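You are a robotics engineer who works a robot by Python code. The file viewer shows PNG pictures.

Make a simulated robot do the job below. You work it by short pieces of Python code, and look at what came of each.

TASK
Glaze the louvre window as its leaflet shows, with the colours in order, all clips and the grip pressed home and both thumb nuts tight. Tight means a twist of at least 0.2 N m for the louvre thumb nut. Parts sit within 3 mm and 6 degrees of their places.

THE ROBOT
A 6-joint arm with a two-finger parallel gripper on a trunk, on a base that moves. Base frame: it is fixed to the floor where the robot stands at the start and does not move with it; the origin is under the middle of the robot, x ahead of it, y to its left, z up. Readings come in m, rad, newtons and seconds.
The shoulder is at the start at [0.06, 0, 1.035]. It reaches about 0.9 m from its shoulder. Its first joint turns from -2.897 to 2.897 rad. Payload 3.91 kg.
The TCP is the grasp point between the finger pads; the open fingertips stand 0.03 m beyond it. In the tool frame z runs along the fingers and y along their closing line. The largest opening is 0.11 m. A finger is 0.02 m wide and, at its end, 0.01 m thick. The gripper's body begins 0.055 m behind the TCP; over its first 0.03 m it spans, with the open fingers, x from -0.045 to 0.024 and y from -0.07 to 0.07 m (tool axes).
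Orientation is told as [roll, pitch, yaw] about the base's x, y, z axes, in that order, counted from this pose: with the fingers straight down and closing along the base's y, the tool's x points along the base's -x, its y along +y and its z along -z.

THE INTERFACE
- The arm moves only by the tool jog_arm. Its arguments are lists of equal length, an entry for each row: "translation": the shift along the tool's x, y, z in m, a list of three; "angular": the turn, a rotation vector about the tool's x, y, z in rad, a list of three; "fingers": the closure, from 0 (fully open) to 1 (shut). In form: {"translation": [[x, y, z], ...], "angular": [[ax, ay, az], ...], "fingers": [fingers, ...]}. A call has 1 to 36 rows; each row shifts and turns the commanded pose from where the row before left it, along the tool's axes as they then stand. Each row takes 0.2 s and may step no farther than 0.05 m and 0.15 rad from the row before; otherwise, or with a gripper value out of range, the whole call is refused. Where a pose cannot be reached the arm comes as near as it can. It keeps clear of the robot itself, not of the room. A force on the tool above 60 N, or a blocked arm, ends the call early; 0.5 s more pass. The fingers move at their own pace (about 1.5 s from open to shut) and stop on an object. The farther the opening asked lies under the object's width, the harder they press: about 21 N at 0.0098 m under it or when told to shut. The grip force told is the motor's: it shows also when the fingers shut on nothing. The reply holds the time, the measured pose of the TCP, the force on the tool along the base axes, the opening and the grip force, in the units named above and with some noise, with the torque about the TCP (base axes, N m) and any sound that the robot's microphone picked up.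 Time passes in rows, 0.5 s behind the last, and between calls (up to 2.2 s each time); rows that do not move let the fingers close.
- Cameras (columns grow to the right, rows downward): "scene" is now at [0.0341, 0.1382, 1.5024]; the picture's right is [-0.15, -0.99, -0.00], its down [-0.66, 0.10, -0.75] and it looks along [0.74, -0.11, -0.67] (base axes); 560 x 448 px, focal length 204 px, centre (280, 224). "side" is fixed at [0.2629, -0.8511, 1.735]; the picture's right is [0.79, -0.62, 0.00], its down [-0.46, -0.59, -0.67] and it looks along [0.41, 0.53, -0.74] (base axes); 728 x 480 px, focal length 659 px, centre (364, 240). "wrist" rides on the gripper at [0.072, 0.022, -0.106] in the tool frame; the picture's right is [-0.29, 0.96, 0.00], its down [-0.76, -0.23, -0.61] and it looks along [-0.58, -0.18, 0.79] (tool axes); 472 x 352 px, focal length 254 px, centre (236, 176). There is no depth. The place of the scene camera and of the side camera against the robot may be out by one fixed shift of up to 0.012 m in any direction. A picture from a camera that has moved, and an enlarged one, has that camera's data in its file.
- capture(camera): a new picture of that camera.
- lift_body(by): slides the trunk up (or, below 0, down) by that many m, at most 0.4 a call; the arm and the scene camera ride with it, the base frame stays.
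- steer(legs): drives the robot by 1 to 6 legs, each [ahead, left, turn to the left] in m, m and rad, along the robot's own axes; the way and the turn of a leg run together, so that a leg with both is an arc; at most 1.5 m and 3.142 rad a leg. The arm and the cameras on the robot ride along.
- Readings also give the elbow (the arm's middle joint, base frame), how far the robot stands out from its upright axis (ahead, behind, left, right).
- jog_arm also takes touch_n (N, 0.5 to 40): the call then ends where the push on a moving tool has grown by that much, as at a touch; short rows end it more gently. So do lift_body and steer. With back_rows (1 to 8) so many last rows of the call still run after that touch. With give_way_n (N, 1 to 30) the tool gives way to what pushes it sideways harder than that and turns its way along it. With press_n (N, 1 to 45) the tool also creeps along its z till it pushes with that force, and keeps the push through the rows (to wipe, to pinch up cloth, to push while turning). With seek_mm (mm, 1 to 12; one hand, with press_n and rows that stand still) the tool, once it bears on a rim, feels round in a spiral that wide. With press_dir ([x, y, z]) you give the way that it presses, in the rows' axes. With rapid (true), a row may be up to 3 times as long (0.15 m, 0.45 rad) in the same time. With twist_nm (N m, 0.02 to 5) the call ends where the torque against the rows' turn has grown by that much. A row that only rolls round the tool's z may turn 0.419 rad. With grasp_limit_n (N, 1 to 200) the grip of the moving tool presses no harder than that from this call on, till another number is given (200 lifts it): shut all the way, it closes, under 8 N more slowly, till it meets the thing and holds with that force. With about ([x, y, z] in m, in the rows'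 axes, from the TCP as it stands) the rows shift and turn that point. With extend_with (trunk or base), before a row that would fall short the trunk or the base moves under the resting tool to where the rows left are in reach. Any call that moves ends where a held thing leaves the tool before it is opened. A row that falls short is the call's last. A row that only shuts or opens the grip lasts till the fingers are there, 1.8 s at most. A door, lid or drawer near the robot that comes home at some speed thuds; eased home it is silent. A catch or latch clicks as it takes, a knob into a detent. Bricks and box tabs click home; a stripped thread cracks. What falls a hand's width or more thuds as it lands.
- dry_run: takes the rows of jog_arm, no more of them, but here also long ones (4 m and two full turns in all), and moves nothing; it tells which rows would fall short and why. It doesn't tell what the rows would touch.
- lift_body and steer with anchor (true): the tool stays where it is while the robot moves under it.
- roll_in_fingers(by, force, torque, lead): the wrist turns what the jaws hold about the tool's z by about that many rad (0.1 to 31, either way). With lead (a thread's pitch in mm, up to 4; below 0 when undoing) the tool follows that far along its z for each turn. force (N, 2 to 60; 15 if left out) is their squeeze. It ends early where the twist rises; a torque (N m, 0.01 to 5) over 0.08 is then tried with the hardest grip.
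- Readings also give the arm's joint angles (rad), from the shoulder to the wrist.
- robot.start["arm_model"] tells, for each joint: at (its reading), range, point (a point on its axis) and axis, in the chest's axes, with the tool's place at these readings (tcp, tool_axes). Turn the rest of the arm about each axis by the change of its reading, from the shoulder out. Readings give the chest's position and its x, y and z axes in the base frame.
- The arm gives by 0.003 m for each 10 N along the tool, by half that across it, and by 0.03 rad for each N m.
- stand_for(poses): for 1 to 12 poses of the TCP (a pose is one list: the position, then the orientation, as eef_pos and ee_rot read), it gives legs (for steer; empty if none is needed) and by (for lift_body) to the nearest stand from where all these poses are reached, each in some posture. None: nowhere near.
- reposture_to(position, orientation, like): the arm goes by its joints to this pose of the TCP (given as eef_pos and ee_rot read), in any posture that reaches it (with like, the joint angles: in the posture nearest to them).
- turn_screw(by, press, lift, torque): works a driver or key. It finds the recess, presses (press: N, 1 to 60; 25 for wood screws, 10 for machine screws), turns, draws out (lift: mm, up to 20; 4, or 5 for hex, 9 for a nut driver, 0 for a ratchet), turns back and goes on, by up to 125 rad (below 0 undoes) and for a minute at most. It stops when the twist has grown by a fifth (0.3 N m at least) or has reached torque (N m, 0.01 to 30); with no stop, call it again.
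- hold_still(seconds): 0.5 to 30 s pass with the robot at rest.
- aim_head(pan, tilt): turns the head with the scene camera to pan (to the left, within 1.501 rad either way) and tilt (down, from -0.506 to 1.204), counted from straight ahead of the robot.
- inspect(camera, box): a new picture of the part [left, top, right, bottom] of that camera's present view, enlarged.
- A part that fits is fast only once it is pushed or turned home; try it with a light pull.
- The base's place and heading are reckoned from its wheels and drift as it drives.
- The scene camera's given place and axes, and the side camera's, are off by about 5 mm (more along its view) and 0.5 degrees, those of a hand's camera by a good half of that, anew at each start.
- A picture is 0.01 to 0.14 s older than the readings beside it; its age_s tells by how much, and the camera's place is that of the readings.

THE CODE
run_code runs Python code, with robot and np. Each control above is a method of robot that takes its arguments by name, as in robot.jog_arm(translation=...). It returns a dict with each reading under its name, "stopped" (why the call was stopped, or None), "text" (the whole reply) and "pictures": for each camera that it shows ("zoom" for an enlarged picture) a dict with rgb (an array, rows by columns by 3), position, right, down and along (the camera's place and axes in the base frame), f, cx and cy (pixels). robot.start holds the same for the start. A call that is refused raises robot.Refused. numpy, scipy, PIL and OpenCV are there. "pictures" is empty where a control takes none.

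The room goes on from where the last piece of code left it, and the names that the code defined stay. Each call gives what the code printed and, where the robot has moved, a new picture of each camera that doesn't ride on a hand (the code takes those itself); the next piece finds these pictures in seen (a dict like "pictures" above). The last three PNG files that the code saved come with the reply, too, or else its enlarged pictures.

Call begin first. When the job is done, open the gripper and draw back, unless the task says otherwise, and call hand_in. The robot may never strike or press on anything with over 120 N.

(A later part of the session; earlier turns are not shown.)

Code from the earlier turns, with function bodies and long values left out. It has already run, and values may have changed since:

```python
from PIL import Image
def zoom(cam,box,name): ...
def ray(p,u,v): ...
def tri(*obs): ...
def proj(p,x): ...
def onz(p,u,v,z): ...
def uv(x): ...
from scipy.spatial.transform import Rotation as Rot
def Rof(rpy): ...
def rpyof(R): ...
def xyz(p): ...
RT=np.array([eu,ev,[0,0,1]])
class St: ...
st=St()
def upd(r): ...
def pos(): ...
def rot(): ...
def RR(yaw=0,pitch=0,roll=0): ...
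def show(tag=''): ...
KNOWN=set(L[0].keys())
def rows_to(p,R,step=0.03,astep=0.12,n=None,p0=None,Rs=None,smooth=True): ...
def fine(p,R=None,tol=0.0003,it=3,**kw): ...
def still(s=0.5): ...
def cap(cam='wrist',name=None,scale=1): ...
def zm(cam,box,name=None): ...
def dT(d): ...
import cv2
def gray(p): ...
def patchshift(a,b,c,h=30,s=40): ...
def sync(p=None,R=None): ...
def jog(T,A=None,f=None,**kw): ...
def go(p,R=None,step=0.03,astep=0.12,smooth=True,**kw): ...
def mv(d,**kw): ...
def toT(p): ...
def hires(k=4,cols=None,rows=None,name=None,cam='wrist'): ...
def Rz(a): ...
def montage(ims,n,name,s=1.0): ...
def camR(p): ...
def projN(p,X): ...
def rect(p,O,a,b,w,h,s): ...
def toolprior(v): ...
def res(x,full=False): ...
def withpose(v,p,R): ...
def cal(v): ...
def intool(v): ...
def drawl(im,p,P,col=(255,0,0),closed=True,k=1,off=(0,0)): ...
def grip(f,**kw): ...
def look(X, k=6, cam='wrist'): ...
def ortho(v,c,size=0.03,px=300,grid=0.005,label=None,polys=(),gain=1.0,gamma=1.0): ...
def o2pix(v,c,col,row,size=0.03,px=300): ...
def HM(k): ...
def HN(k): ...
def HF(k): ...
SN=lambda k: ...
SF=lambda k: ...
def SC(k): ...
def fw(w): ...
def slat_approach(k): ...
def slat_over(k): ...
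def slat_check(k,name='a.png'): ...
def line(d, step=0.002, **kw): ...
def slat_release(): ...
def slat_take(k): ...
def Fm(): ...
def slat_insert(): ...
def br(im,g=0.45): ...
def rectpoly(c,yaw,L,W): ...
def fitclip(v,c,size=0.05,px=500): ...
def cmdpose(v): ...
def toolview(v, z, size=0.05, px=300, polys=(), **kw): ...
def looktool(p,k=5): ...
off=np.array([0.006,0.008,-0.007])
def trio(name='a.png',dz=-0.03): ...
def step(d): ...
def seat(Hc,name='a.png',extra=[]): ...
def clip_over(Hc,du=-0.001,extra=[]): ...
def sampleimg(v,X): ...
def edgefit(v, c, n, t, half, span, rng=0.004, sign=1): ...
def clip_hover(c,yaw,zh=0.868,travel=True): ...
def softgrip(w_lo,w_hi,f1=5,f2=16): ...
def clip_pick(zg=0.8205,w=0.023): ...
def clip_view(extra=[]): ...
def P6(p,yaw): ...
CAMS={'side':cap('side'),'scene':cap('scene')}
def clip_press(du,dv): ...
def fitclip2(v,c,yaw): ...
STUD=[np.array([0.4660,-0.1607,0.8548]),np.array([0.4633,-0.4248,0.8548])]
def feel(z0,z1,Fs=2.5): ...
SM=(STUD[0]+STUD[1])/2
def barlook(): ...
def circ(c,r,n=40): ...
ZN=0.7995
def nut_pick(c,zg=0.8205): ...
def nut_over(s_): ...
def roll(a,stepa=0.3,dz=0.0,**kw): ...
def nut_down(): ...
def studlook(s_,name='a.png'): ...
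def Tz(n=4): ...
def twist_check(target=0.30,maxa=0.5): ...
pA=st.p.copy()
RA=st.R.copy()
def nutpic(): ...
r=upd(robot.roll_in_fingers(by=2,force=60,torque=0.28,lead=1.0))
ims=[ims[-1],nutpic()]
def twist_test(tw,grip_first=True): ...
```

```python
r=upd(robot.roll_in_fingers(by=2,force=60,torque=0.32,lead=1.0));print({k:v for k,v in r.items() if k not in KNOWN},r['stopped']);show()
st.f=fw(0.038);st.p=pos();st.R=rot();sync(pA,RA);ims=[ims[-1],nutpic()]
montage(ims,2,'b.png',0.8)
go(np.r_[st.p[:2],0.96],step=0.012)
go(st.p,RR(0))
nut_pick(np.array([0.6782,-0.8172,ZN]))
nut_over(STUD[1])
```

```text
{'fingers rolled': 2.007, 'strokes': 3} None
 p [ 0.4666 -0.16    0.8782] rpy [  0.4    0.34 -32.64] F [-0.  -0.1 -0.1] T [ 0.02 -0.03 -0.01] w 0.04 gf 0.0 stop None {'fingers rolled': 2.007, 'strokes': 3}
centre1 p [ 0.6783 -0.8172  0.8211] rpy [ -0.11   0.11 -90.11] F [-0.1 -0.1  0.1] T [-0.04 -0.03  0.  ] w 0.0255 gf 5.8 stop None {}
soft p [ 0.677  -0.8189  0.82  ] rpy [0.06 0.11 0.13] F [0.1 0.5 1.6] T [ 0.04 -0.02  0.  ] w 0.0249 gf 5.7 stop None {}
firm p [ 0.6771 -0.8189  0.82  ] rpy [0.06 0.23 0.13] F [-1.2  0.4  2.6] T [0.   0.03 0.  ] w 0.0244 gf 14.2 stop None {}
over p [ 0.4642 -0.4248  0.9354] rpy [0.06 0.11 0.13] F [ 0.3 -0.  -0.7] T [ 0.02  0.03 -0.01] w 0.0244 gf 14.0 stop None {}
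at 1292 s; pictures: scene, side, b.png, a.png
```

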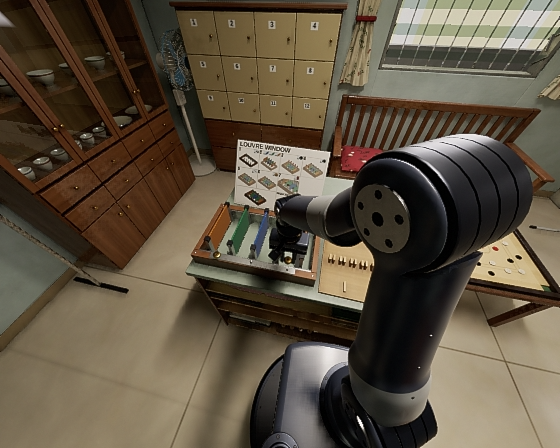

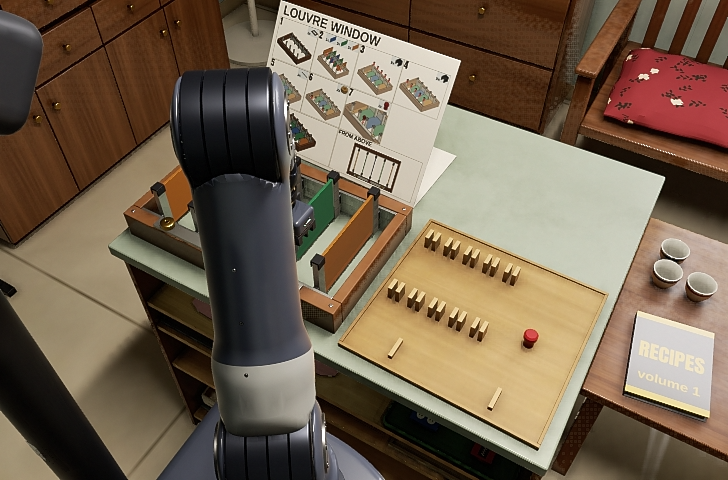

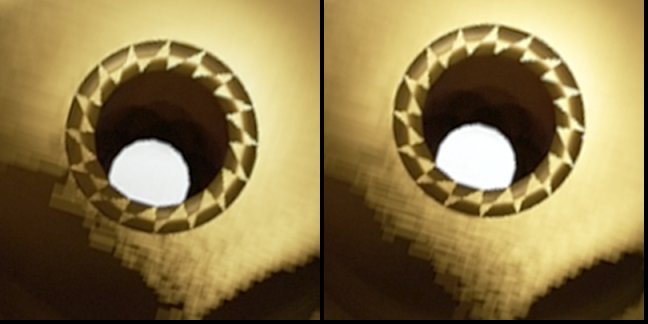

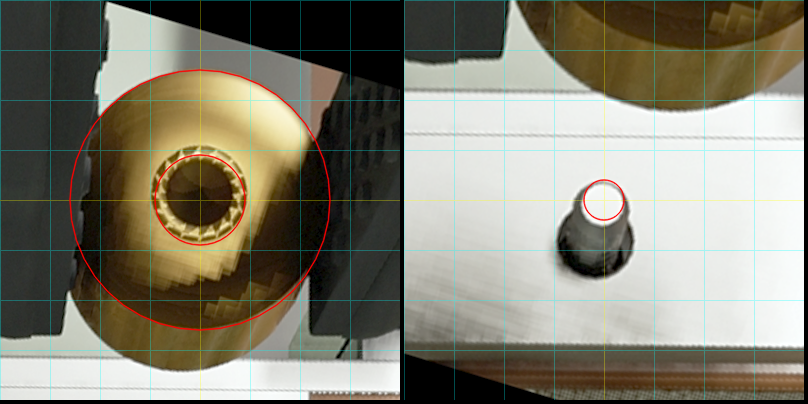

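```python
line([-0.0004,0,0])
nut_down()
assert 0.878<st.p[2]<0.883
Fs=[]
for i in range(4):
    r=roll(1.38,0.2,dz=0.00015,twist_nm=0.15);print(r['stopped'],r.get('heard'));still(0.5);show();Fs.append(Fm())
    if r['stopped']: break
print(st.r['joint angles'],st.p,np.mean(Fs,0))
studlook(STUD[1])
```

```text
[-0.586, 0.471, 0.0, 1.773, 0.003, 0.897, -2.747]
0.8903 [ 0.463  -0.4242  0.8895] [ 0.1 -0.  -0.8] None
0.8896 [ 0.4632 -0.4244  0.8893] [ 0.2  0.3 -0.7] None
0.8889 [ 0.4616 -0.4252  0.8893] [ 0.1 -0.4 -0.5] None
0.8882 [ 0.4616 -0.4251  0.8893] [-0.   0.1 -0.6] None
0.8875 [ 0.4623 -0.4254  0.8876] [ 0.1  0.2 -0.6] None
0.8868 [ 0.4621 -0.4253  0.8865] [-0.1  0.1 -0.5] None
0.8861 [ 0.462  -0.4255  0.886 ] [0.3 0.5 0.3] None
0.8854 [ 0.463  -0.4259  0.8847] [0.7 0.9 0.2] None
0.8847 [ 0.463  -0.4259  0.8846] [ 1.4  0.5 -0.4] None
0.884 [ 0.4636 -0.4246  0.8842] [ 0.6  0.1 -0.6] None
0.8833 [ 0.4624 -0.4253  0.8822] [-1.   1.  -0.8] None
0.8826 [ 0.4624 -0.4253  0.8822] [0.5 1.  1.5] None
0.8819 [ 0.4623 -0.4252  0.8822] [1.1 1.6 4.2] None
None None
 p [ 0.4626 -0.4248  0.8819] rpy [  0.11  -0.06 112.38] F [-2.7  1.   1.6] T [ 0.06 -0.02 -0.01] w 0.0243 gf 12.9 stop None {}
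None None
 p [ 0.4628 -0.425   0.8817] rpy [ 0.17 -0.06 33.37] F [2.  1.  1.8] T [ 0.05 -0.09 -0.03] w 0.0243 gf 12.8 stop None {}
None None
 p [ 0.4634 -0.426   0.882 ] rpy [  0.23   0.   -45.76] F [1.3 1.7 1.8] T [ 0.06 -0.03 -0.03] w 0.0243 gf 13.2 stop None {}
None None
 p [ 0.4632 -0.426   0.8818] rpy [   0.      0.06 -124.94] F [1.6 1.8 1.8] T [ 0.04 -0.02 -0.05] w 0.0243 gf 13.2 stop None {}
[-0.586, 0.588, 0.0, 1.806, 0.002, 0.744, 2.779] [ 0.4633 -0.4247  0.8813] [0.5636 1.355  1.755 ]
at 1317 s; pictures: scene, side, a.png
```

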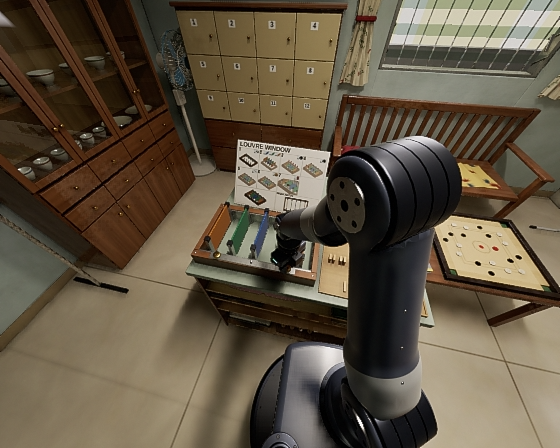

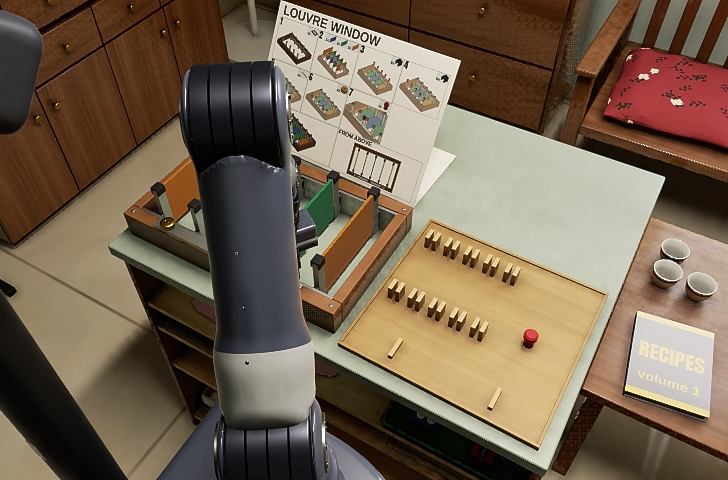

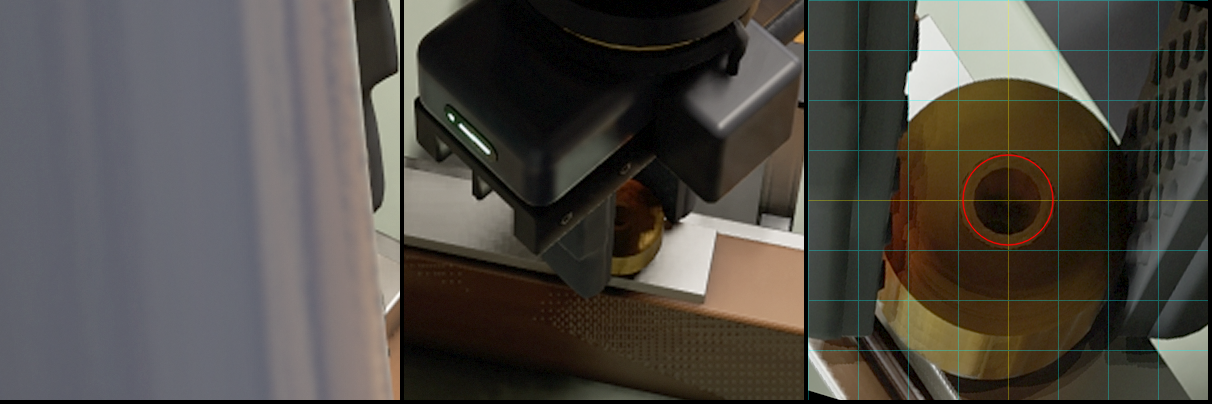

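```python
line([0.0001,0.0002,0])
z0=st.p[2]
for i in range(4):
    r,F=step([0,0,0.001]);print(round(st.p[2],4),pos(),np.round(F,1))
    if F[2]<-2: break
assert F[2]<-2
r,F=step([0,0,z0+0.0003-st.p[2]]);print(F)
for i in range(3):
    r=upd(robot.roll_in_fingers(by=20,force=12,lead=1.0,torque=0.28));print({k:v for k,v in r.items() if k not in KNOWN});show()
    if r['stopped']: break
st.f=fw(0.038);st.p=np.r_[st.p[:2],pos()[2]];st.R=rot()
studlook(STUD[1])
```

```text
0.8823 [ 0.4632 -0.426   0.8818] [-1.1  0.9 -0.6]
0.8833 [ 0.4632 -0.4259  0.8818] [-1.3 -1.9 -4.2]
[ 0.1406  0.6121 -1.9   ]
{'fingers rolled': 18.675, 'strokes': 7}
 p [ 0.463  -0.4254  0.8798] rpy [  -0.29    0.23 -115.2 ] F [-0.4  0.6 -0.6] T [-0.02 -0.06  0.  ] w 0.0383 gf 0.2 stop None {'fingers rolled': 18.675, 'strokes': 7}
{'fingers rolled': 4.102, 'strokes': 4}
 p [ 0.464  -0.4253  0.8813] rpy [  0.06   0.17 -30.29] F [0.1 0.1 0. ] T [ 0.    0.01 -0.01] w 0.0379 gf 0.0 stop it turns too hard, or the strokes slip, at about 0.27 N m {'fingers rolled': 4.102, 'strokes': 4}
at 1419 s; pictures: scene, side, a.png
```

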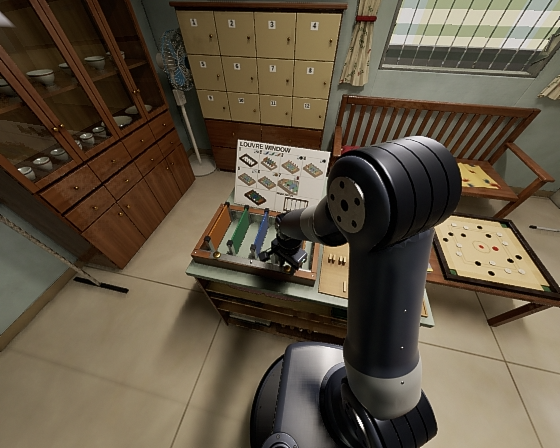

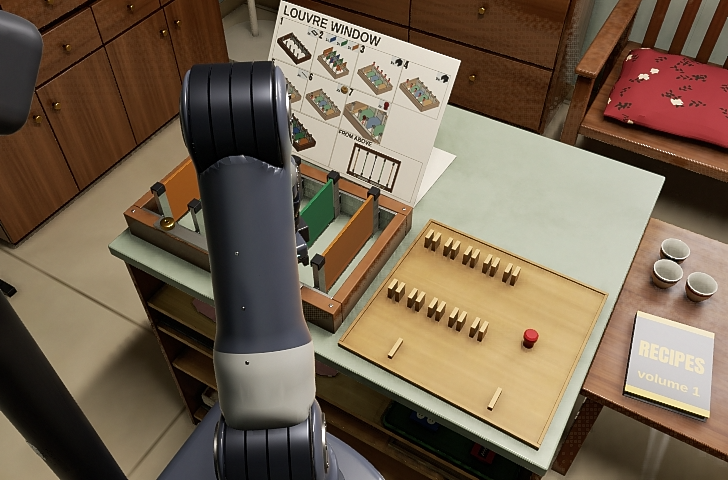

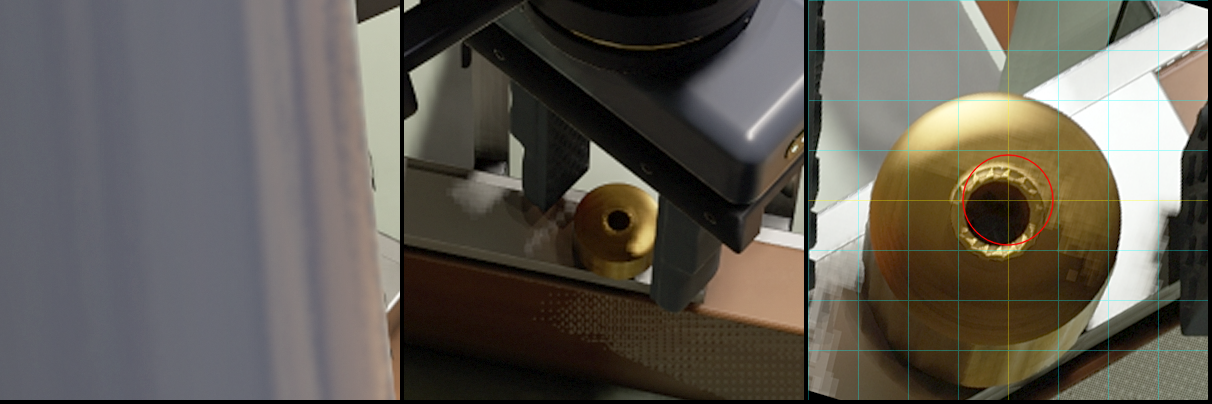

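```python
pA=np.array([0.4635,-0.4247,0.8778]);RA=RR(-20)
sync(pA,RA)
ims=[nutpic()]
for tq in [0.28,0.30]:
    r=upd(robot.roll_in_fingers(by=2,force=60,torque=tq,lead=1.0));print({k:v for k,v in r.items() if k not in KNOWN},r['stopped']);show()
    st.f=fw(0.038);st.p=pos();st.R=rot();sync(pA,RA);ims.append(nutpic())
ims.append(twist_test(0.25))
montage(ims,4,'a.png',0.8)
```

```text
{'fingers rolled': 0.192, 'strokes': 2} the twist at the wrist rose to the torque asked for
 p [ 0.4644 -0.4264  0.8772] rpy [ -0.29  -0.17 -36.02] F [ 0.1  0.1 -0.3] T [-0.05  0.02  0.02] w 0.039 gf 0.0 stop the twist at the wrist rose to the torque asked for {'fingers rolled': 0.192, 'strokes': 2}
{'fingers rolled': 2.007, 'strokes': 3} None
 p [ 0.4625 -0.4235  0.8784] rpy [ -0.34  -0.46 -73.78] F [0.3 0.  0.1] T [-0.02 -0.    0.01] w 0.0398 gf 0.0 stop None {'fingers rolled': 2.007, 'strokes': 3}
soft p [ 0.4635 -0.4249  0.8779] rpy [ -0.06   0.17 -20.09] F [0.5 0.9 1.1] T [0.02 0.   0.02] w 0.0252 gf 5.7 stop None {}
firm p [ 0.4635 -0.4249  0.8779] rpy [ -0.06   0.17 -20.09] F [1.6 1.6 2. ] T [ 0.07 -0.06  0.01] w 0.0247 gf 19.5 stop None {}
0.25 stopped in row 14: the torque grew by the amount asked; the commanded pose is now the measured one None turned 0.518 0.0242 18.2
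at 1466 s; pictures: scene, side, a.png
```

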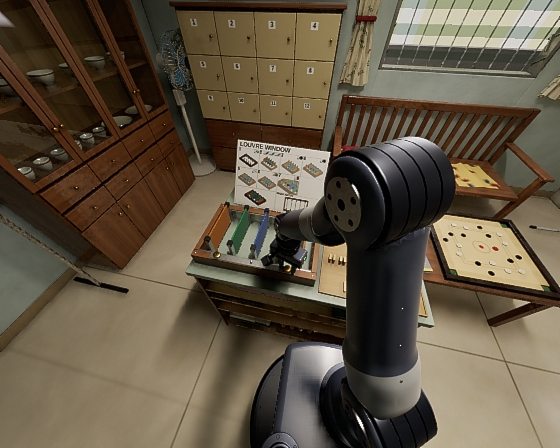

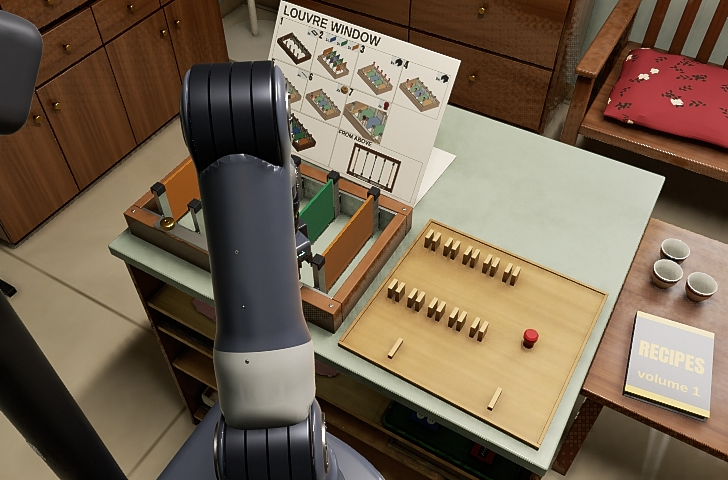

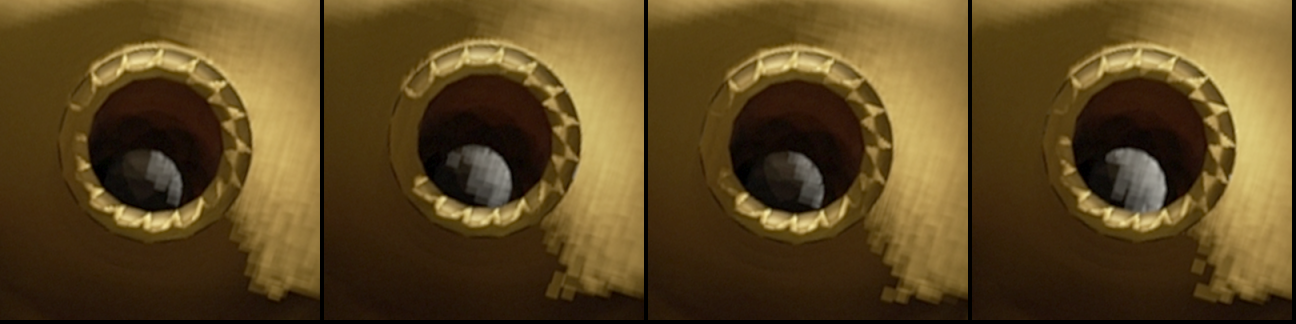

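```python
ims=[ims[-1]]
for tq in [0.32,0.32,0.32]:
    r=upd(robot.roll_in_fingers(by=2,force=60,torque=tq,lead=1.0));print({k:v for k,v in r.items() if k not in KNOWN},r['stopped'])
    st.f=fw(0.038);st.p=pos();st.R=rot();sync(pA,RA);ims.append(nutpic())
montage(ims,4,'a.png',0.8)
```

```text
{'fingers rolled': 2.007, 'strokes': 3} None
{'fingers rolled': 2.007, 'strokes': 3} None
{'fingers rolled': 2.007, 'strokes': 3} None
at 1517 s; pictures: scene, side, a.png
```

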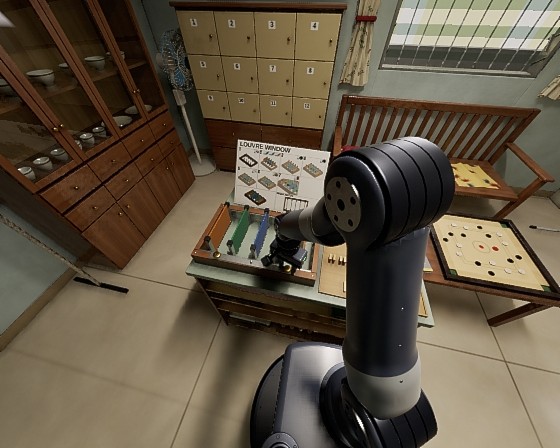

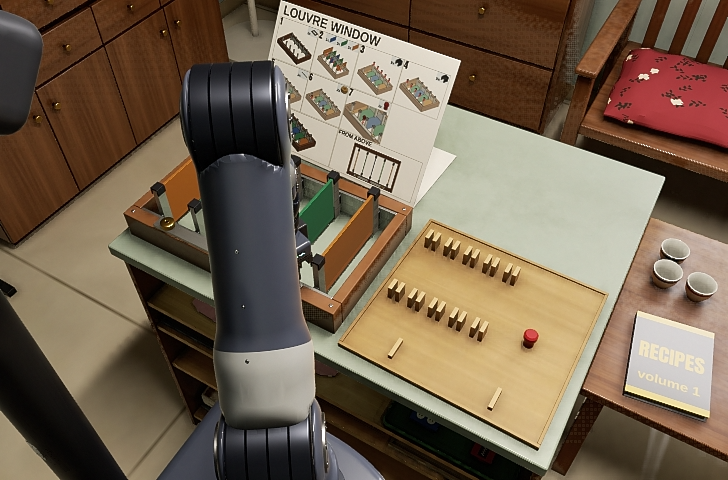

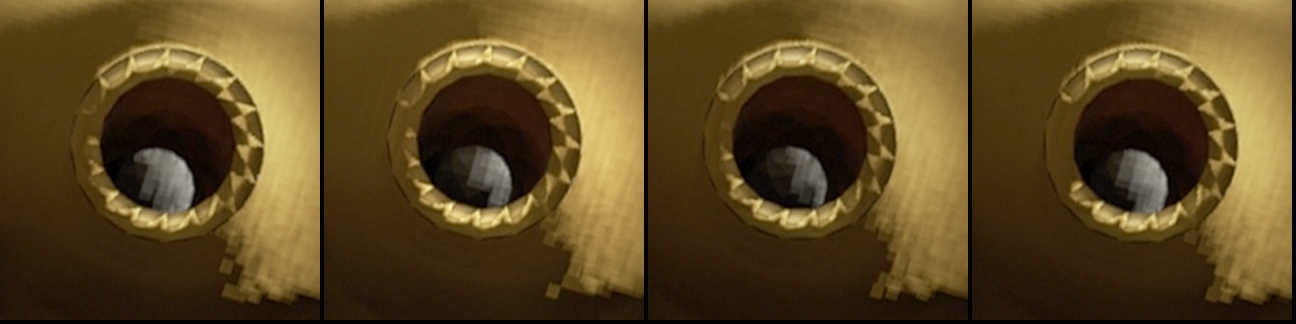

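```python
go(np.r_[st.p[:2],0.96],step=0.012);go(st.p,RR(0))
GP=np.array([0.5874,-0.8256,0.822]);zg=0.834
grip(fw(0.036))
go(np.r_[GP[:2],0.93],RR(0));sync()
go(np.r_[GP[:2],0.885],step=0.012)
v=looktool([0,0,0.06],5);O=np.zeros(3)
a=look(GP+off+[0,0,-0.015],14,'side')
montage([toolview(v,st.p[2]-GP[2],size=0.04,px=400,polys=[circ(O,0.009)],gamma=0.6),a['rgb'][40:440,164:564]],2,'a.png')
```

```text
at 1528 s; pictures: scene, side, a.png
```

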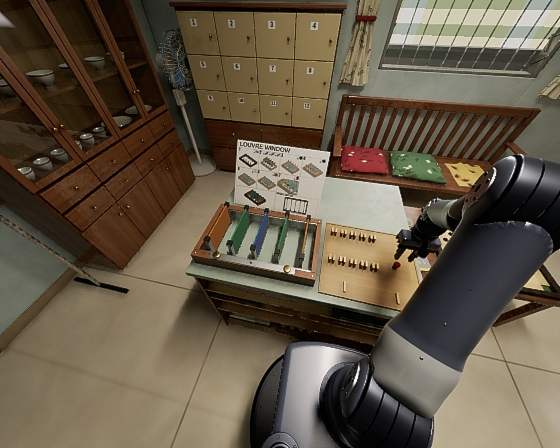

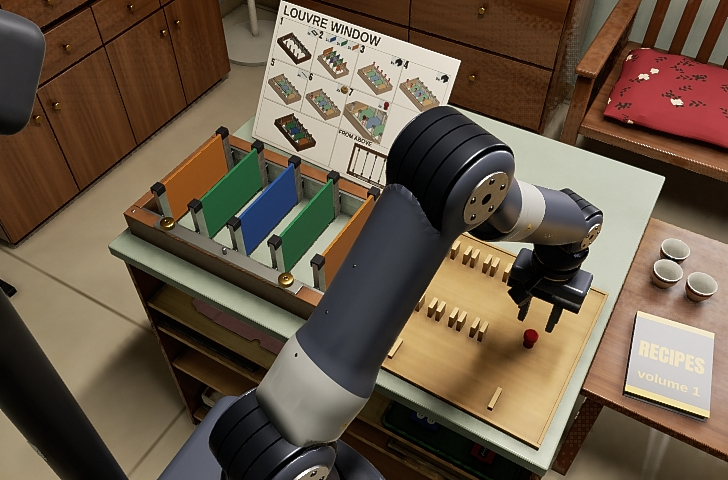

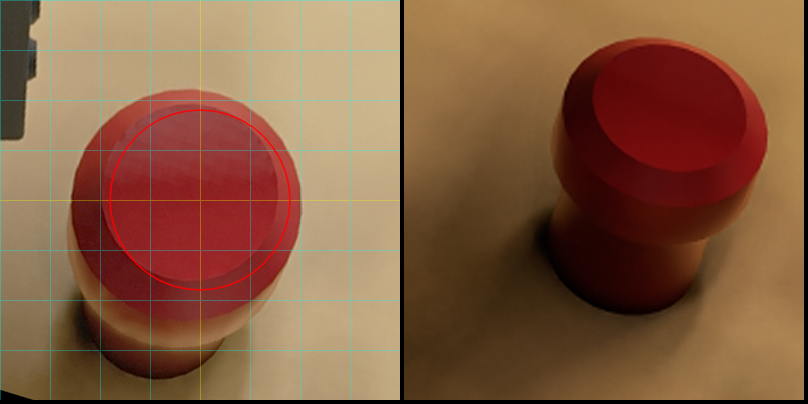

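```python
line([0.0007,0.0009,0]);grip(fw(0.031))
r=line([0,0,zg-st.p[2]],0.004,touch_n=3);assert not r['stopped']
softgrip(0.020,0.026,5,200)
st.ztop=zg-GP[2]
go(st.p+[0,0,0.03],step=0.01);go(np.r_[st.p[:2],0.98],step=0.025)
PIN=np.r_[SM[:2],0.859]
go(np.r_[PIN[:2],0.98],RR(0));sync()
go(np.r_[PIN[:2],0.945],step=0.01);show('over')
v=looktool([0,0,0.045],3)
montage([toolview(v,st.ztop,size=0.04,px=400,polys=[circ(O,0.009)],gamma=0.6),toolview(v,0.047,size=0.04,px=400,polys=[circ(O,0.009)],gamma=0.6),toolview(looktool([0,0,0.085],6),st.p[2]-PIN[2],size=0.04,px=400,polys=[circ(O,0.0025)],gamma=0.6)],3,'a.png')
```

```text
soft p [ 0.5878 -0.8252  0.8343] rpy [-0.23  0.11 -0.04] F [-0.1 -0.2  0.1] T [ 0.    0.   -0.02] w 0.0234 gf 4.3 stop None {}
firm p [ 0.5874 -0.8256  0.8344] rpy [-0.11  0.11  0.02] F [-0.1  0.1  0.2] T [ 0.03  0.03 -0.02] w 0.0226 gf 20.6 stop None {}
over p [ 0.4643 -0.2946  0.9433] rpy [-0.11  0.11  0.02] F [-0.2 -0.4  0.4] T [-0.   -0.03  0.02] w 0.0226 gf 19.9 stop None {}
at 1546 s; pictures: scene, side, a.png
```

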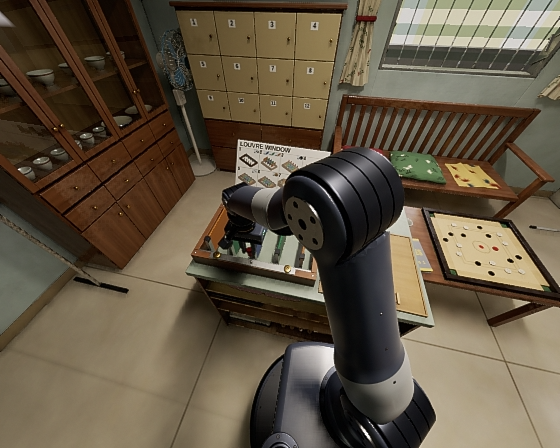

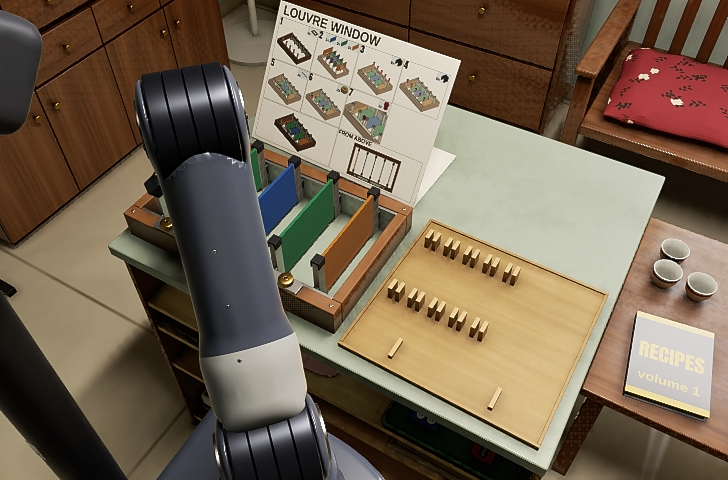

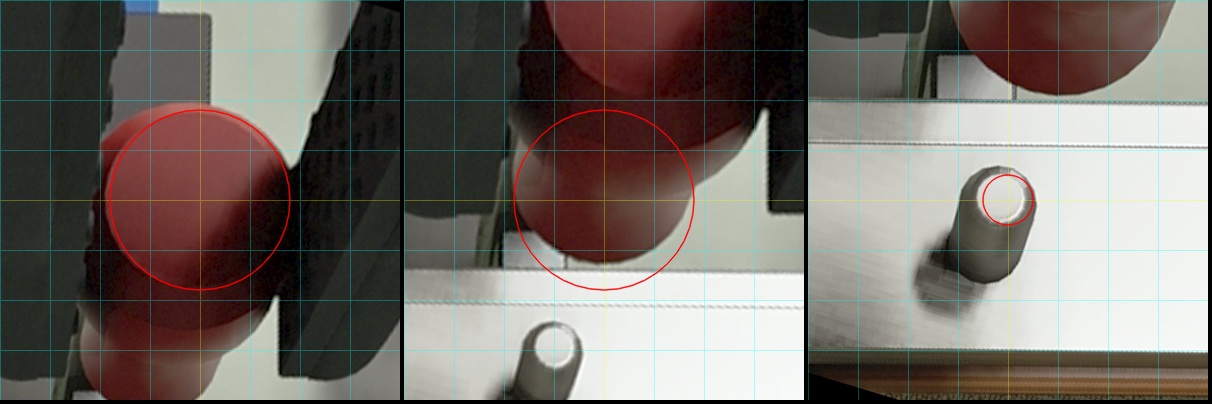

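```python
line([-0.0022,0.0007,0])
r=line([0,0,0.909-st.p[2]],0.004,touch_n=3);assert not r['stopped']
heard=[]
for i in range(30):
    r,F=step([0,0,-0.001]);heard.append(r.get('heard'));print(round(st.p[2],4),pos(),np.round(F,1),r.get('heard'))
    if F[2]>4 and st.p[2]>0.899: break
    if F[2]>12: break
    if np.abs(F[:2]).max()>1.5 and F[2]<3 and not any(heard): line(np.r_[np.clip(F[:2]*0.0003,-0.0006,0.0006),0])
def pinlook():
    i=look(PIN+off+[0,0,0.003],10,'scene')['rgb']
    montage([br(i[24:424,80:480],0.7),toolview(looktool([0,0,0.04],4),0.047,size=0.05,px=400,gamma=0.6)],2,'a.png')
pinlook()
```

```text
0.908 [ 0.4618 -0.2932  0.9085] [-0.2 -0.6  0.2] None
0.907 [ 0.461  -0.2927  0.9066] [-0.2  0.2 -0.4] None
0.906 [ 0.461  -0.2927  0.9066] [-0.1  0.1  0.1] None
0.905 [ 0.4624 -0.292   0.9039] [-0.   0.1 -0.3] None
0.904 [ 0.4616 -0.2927  0.9038] [-0.1 -0.9 -0.3] None
0.903 [ 0.4636 -0.2925  0.9034] [-0.8 -0.8  0.3] None
0.902 [ 0.4627 -0.2919  0.901 ] [-1.4 -0.8  0.4] None
0.901 [ 0.4624 -0.291   0.9008] [-0.2 -0.6 -0.9] None
0.9 [ 0.4624 -0.2928  0.8996] [-0.5 -0.1 -0.3] None
0.899 [ 0.4623 -0.2927  0.8997] [ 0.1  0.4 -0.2] None
0.898 [ 0.4623 -0.292   0.8968] [ 0.2 -0.2 -0.6] None
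0.897 [ 0.463  -0.2921  0.8956] [-0.3 -1.  -0.1] None
0.896 [ 0.4614 -0.2929  0.8953] [-0.1 -0.3 -0.1] None
0.895 [ 0.4626 -0.2925  0.8944] [ 0.8 -0.8  0.3] None
0.894 [ 0.4628 -0.291   0.8951] [-0.3 -0.3 -0.4] None
0.893 [ 0.4626 -0.2919  0.8944] [-0.1  0.5 -0.2] None
0.892 [ 0.4621 -0.2927  0.8921] [-0.  -0.6  0.1] snap
0.891 [ 0.4622 -0.2926  0.8921] [-1.5 -2.4  3.2] None
0.89 [ 0.4622 -0.2926  0.8921] [-1.8 -2.9  6.5] None
0.889 [ 0.4622 -0.2926  0.8921] [-1.9 -3.4  6.7] None
0.888 [ 0.4622 -0.2926  0.8921] [-1.6 -3.8  9.2] None
0.887 [ 0.4622 -0.2926  0.8921] [-2.2 -2.  13.6] None
at 1564 s; pictures: scene, side, a.png
```

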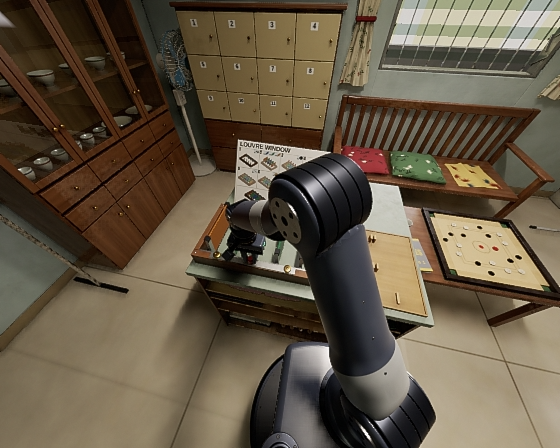

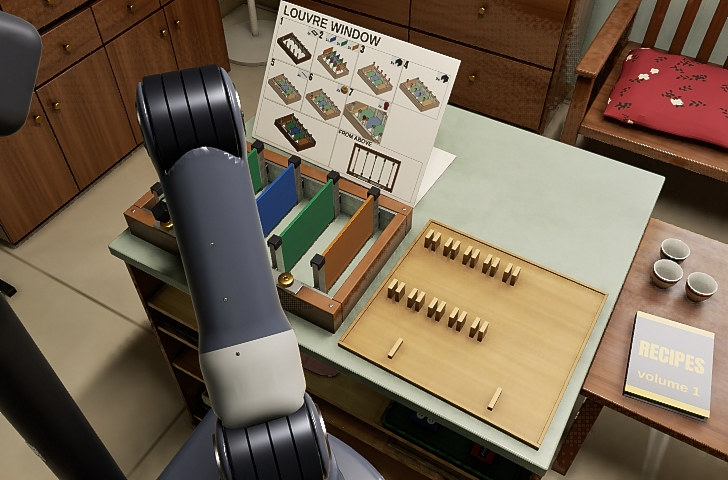

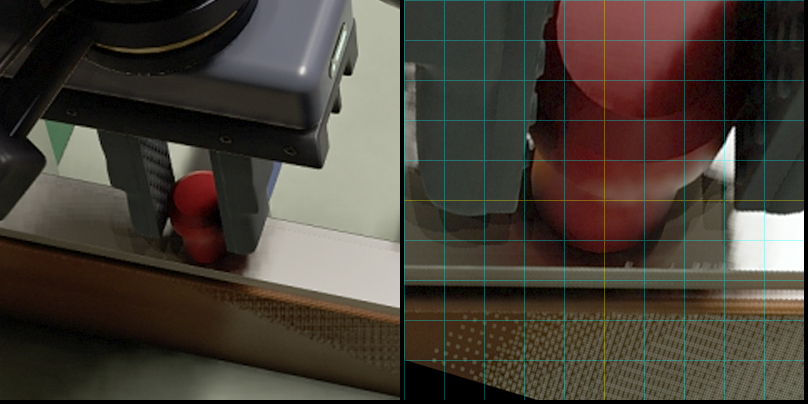

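```python
r,F=step([0,0,0.892-st.p[2]]);print(F)
for i in range(4):
    r,F=step([0,0,0.001]);print(round(st.p[2],4),pos(),np.round(F,1),r.get('heard'))
    if F[2]<-2.5: break
step([0,0,0.890-st.p[2]]);r,F=step([0,0,0.8922-st.p[2]]);print(F)
grip(fw(0.04));go(np.r_[st.p[:2],0.98],step=0.012);grip(0)
go([0.50,-0.30,1.10],RR(0))
vt=cal(hires(4,rows=[0,1,2]))
Image.fromarray(ortho(vt,[0.585,-0.293,0.8965],size=0.48,px=960,grid=0)).save('b.png')
go([0.48,-0.60,1.10]);go([0.36,-0.92,1.12],RR(-30));show()
p=zm('side',[115,115,420,335],'a.png')
```

```text
[-1.1354 -3.0359  1.5   ]
0.893 [ 0.4622 -0.2926  0.8921] [-0.9 -2.9 -2.7] None
[-1.6539 -0.5913 -0.41  ]
 p [ 0.3614 -0.922   1.1205] rpy [  0.11   0.11 -30.06] F [-0.3  0.4  0.7] T [0.   0.01 0.01] w 0.1103 gf 0.0 stop None {}
at 1580 s; pictures: scene, side, b.png, a.png
```

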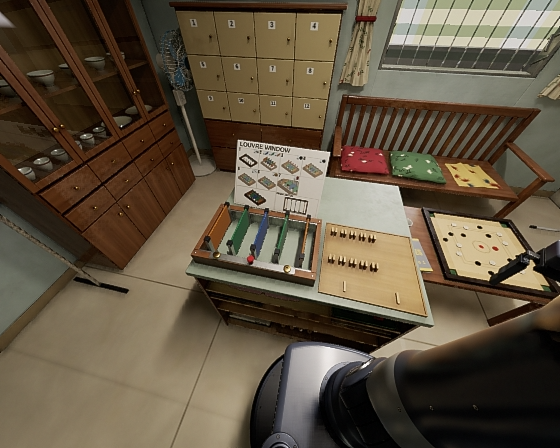

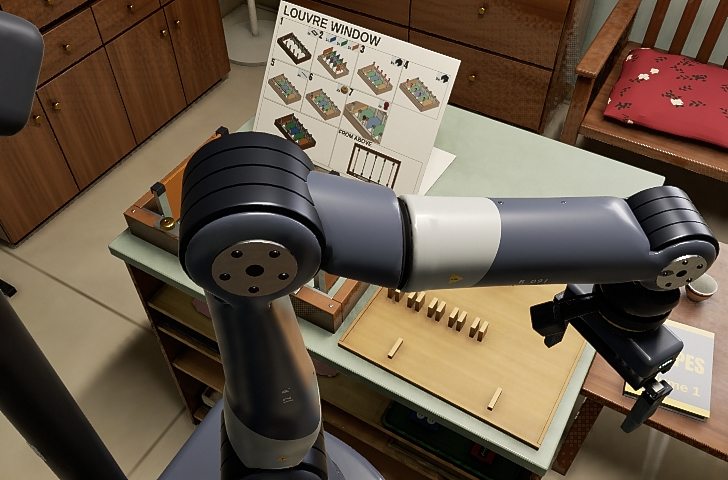

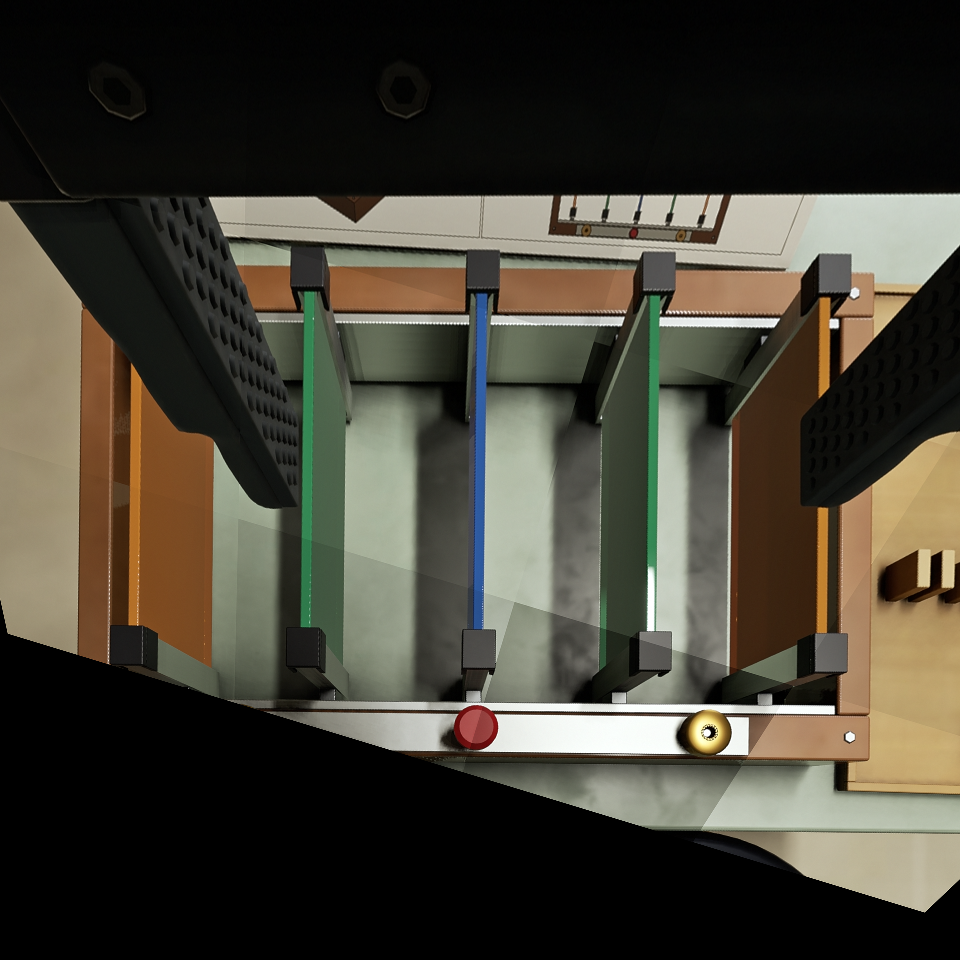

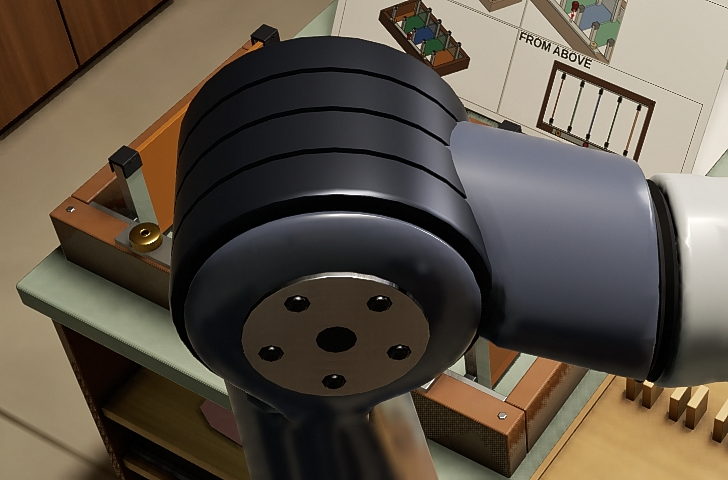

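```python
CAMS['scene']=cap('scene')
a=zm('scene',[185,185,330,301])
b=look(STUD[0]+off,14,'scene');c=look(PIN+off+[0,0,0.005],12,'scene');d=look(STUD[1]+off,14,'scene')
Image.fromarray(cv2.resize(a['rgb'],None,fx=1.6,fy=1.6,interpolation=cv2.INTER_CUBIC)).save('a.png')
montage([br(i['rgb'][64:384,100:460],0.7) for i in [b,c,d]],3,'b.png')
```

```text
at 1580 s; pictures: a.png, b.png
```

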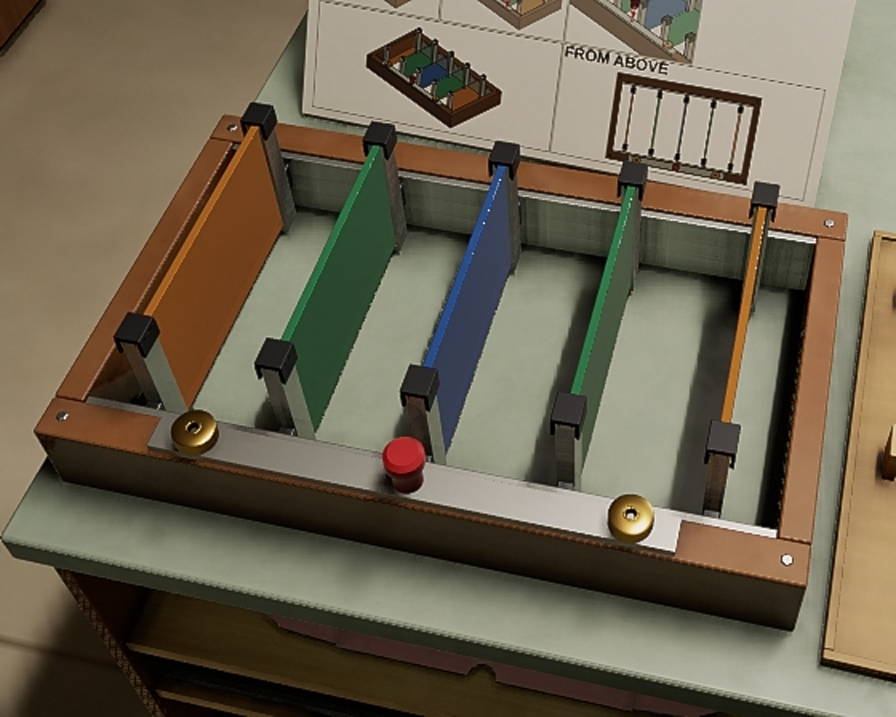

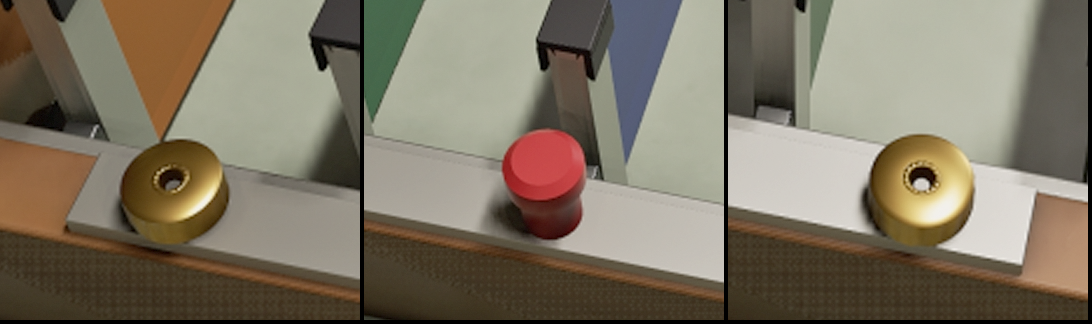

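Request:
hand_in()

```text
Handed in.
```

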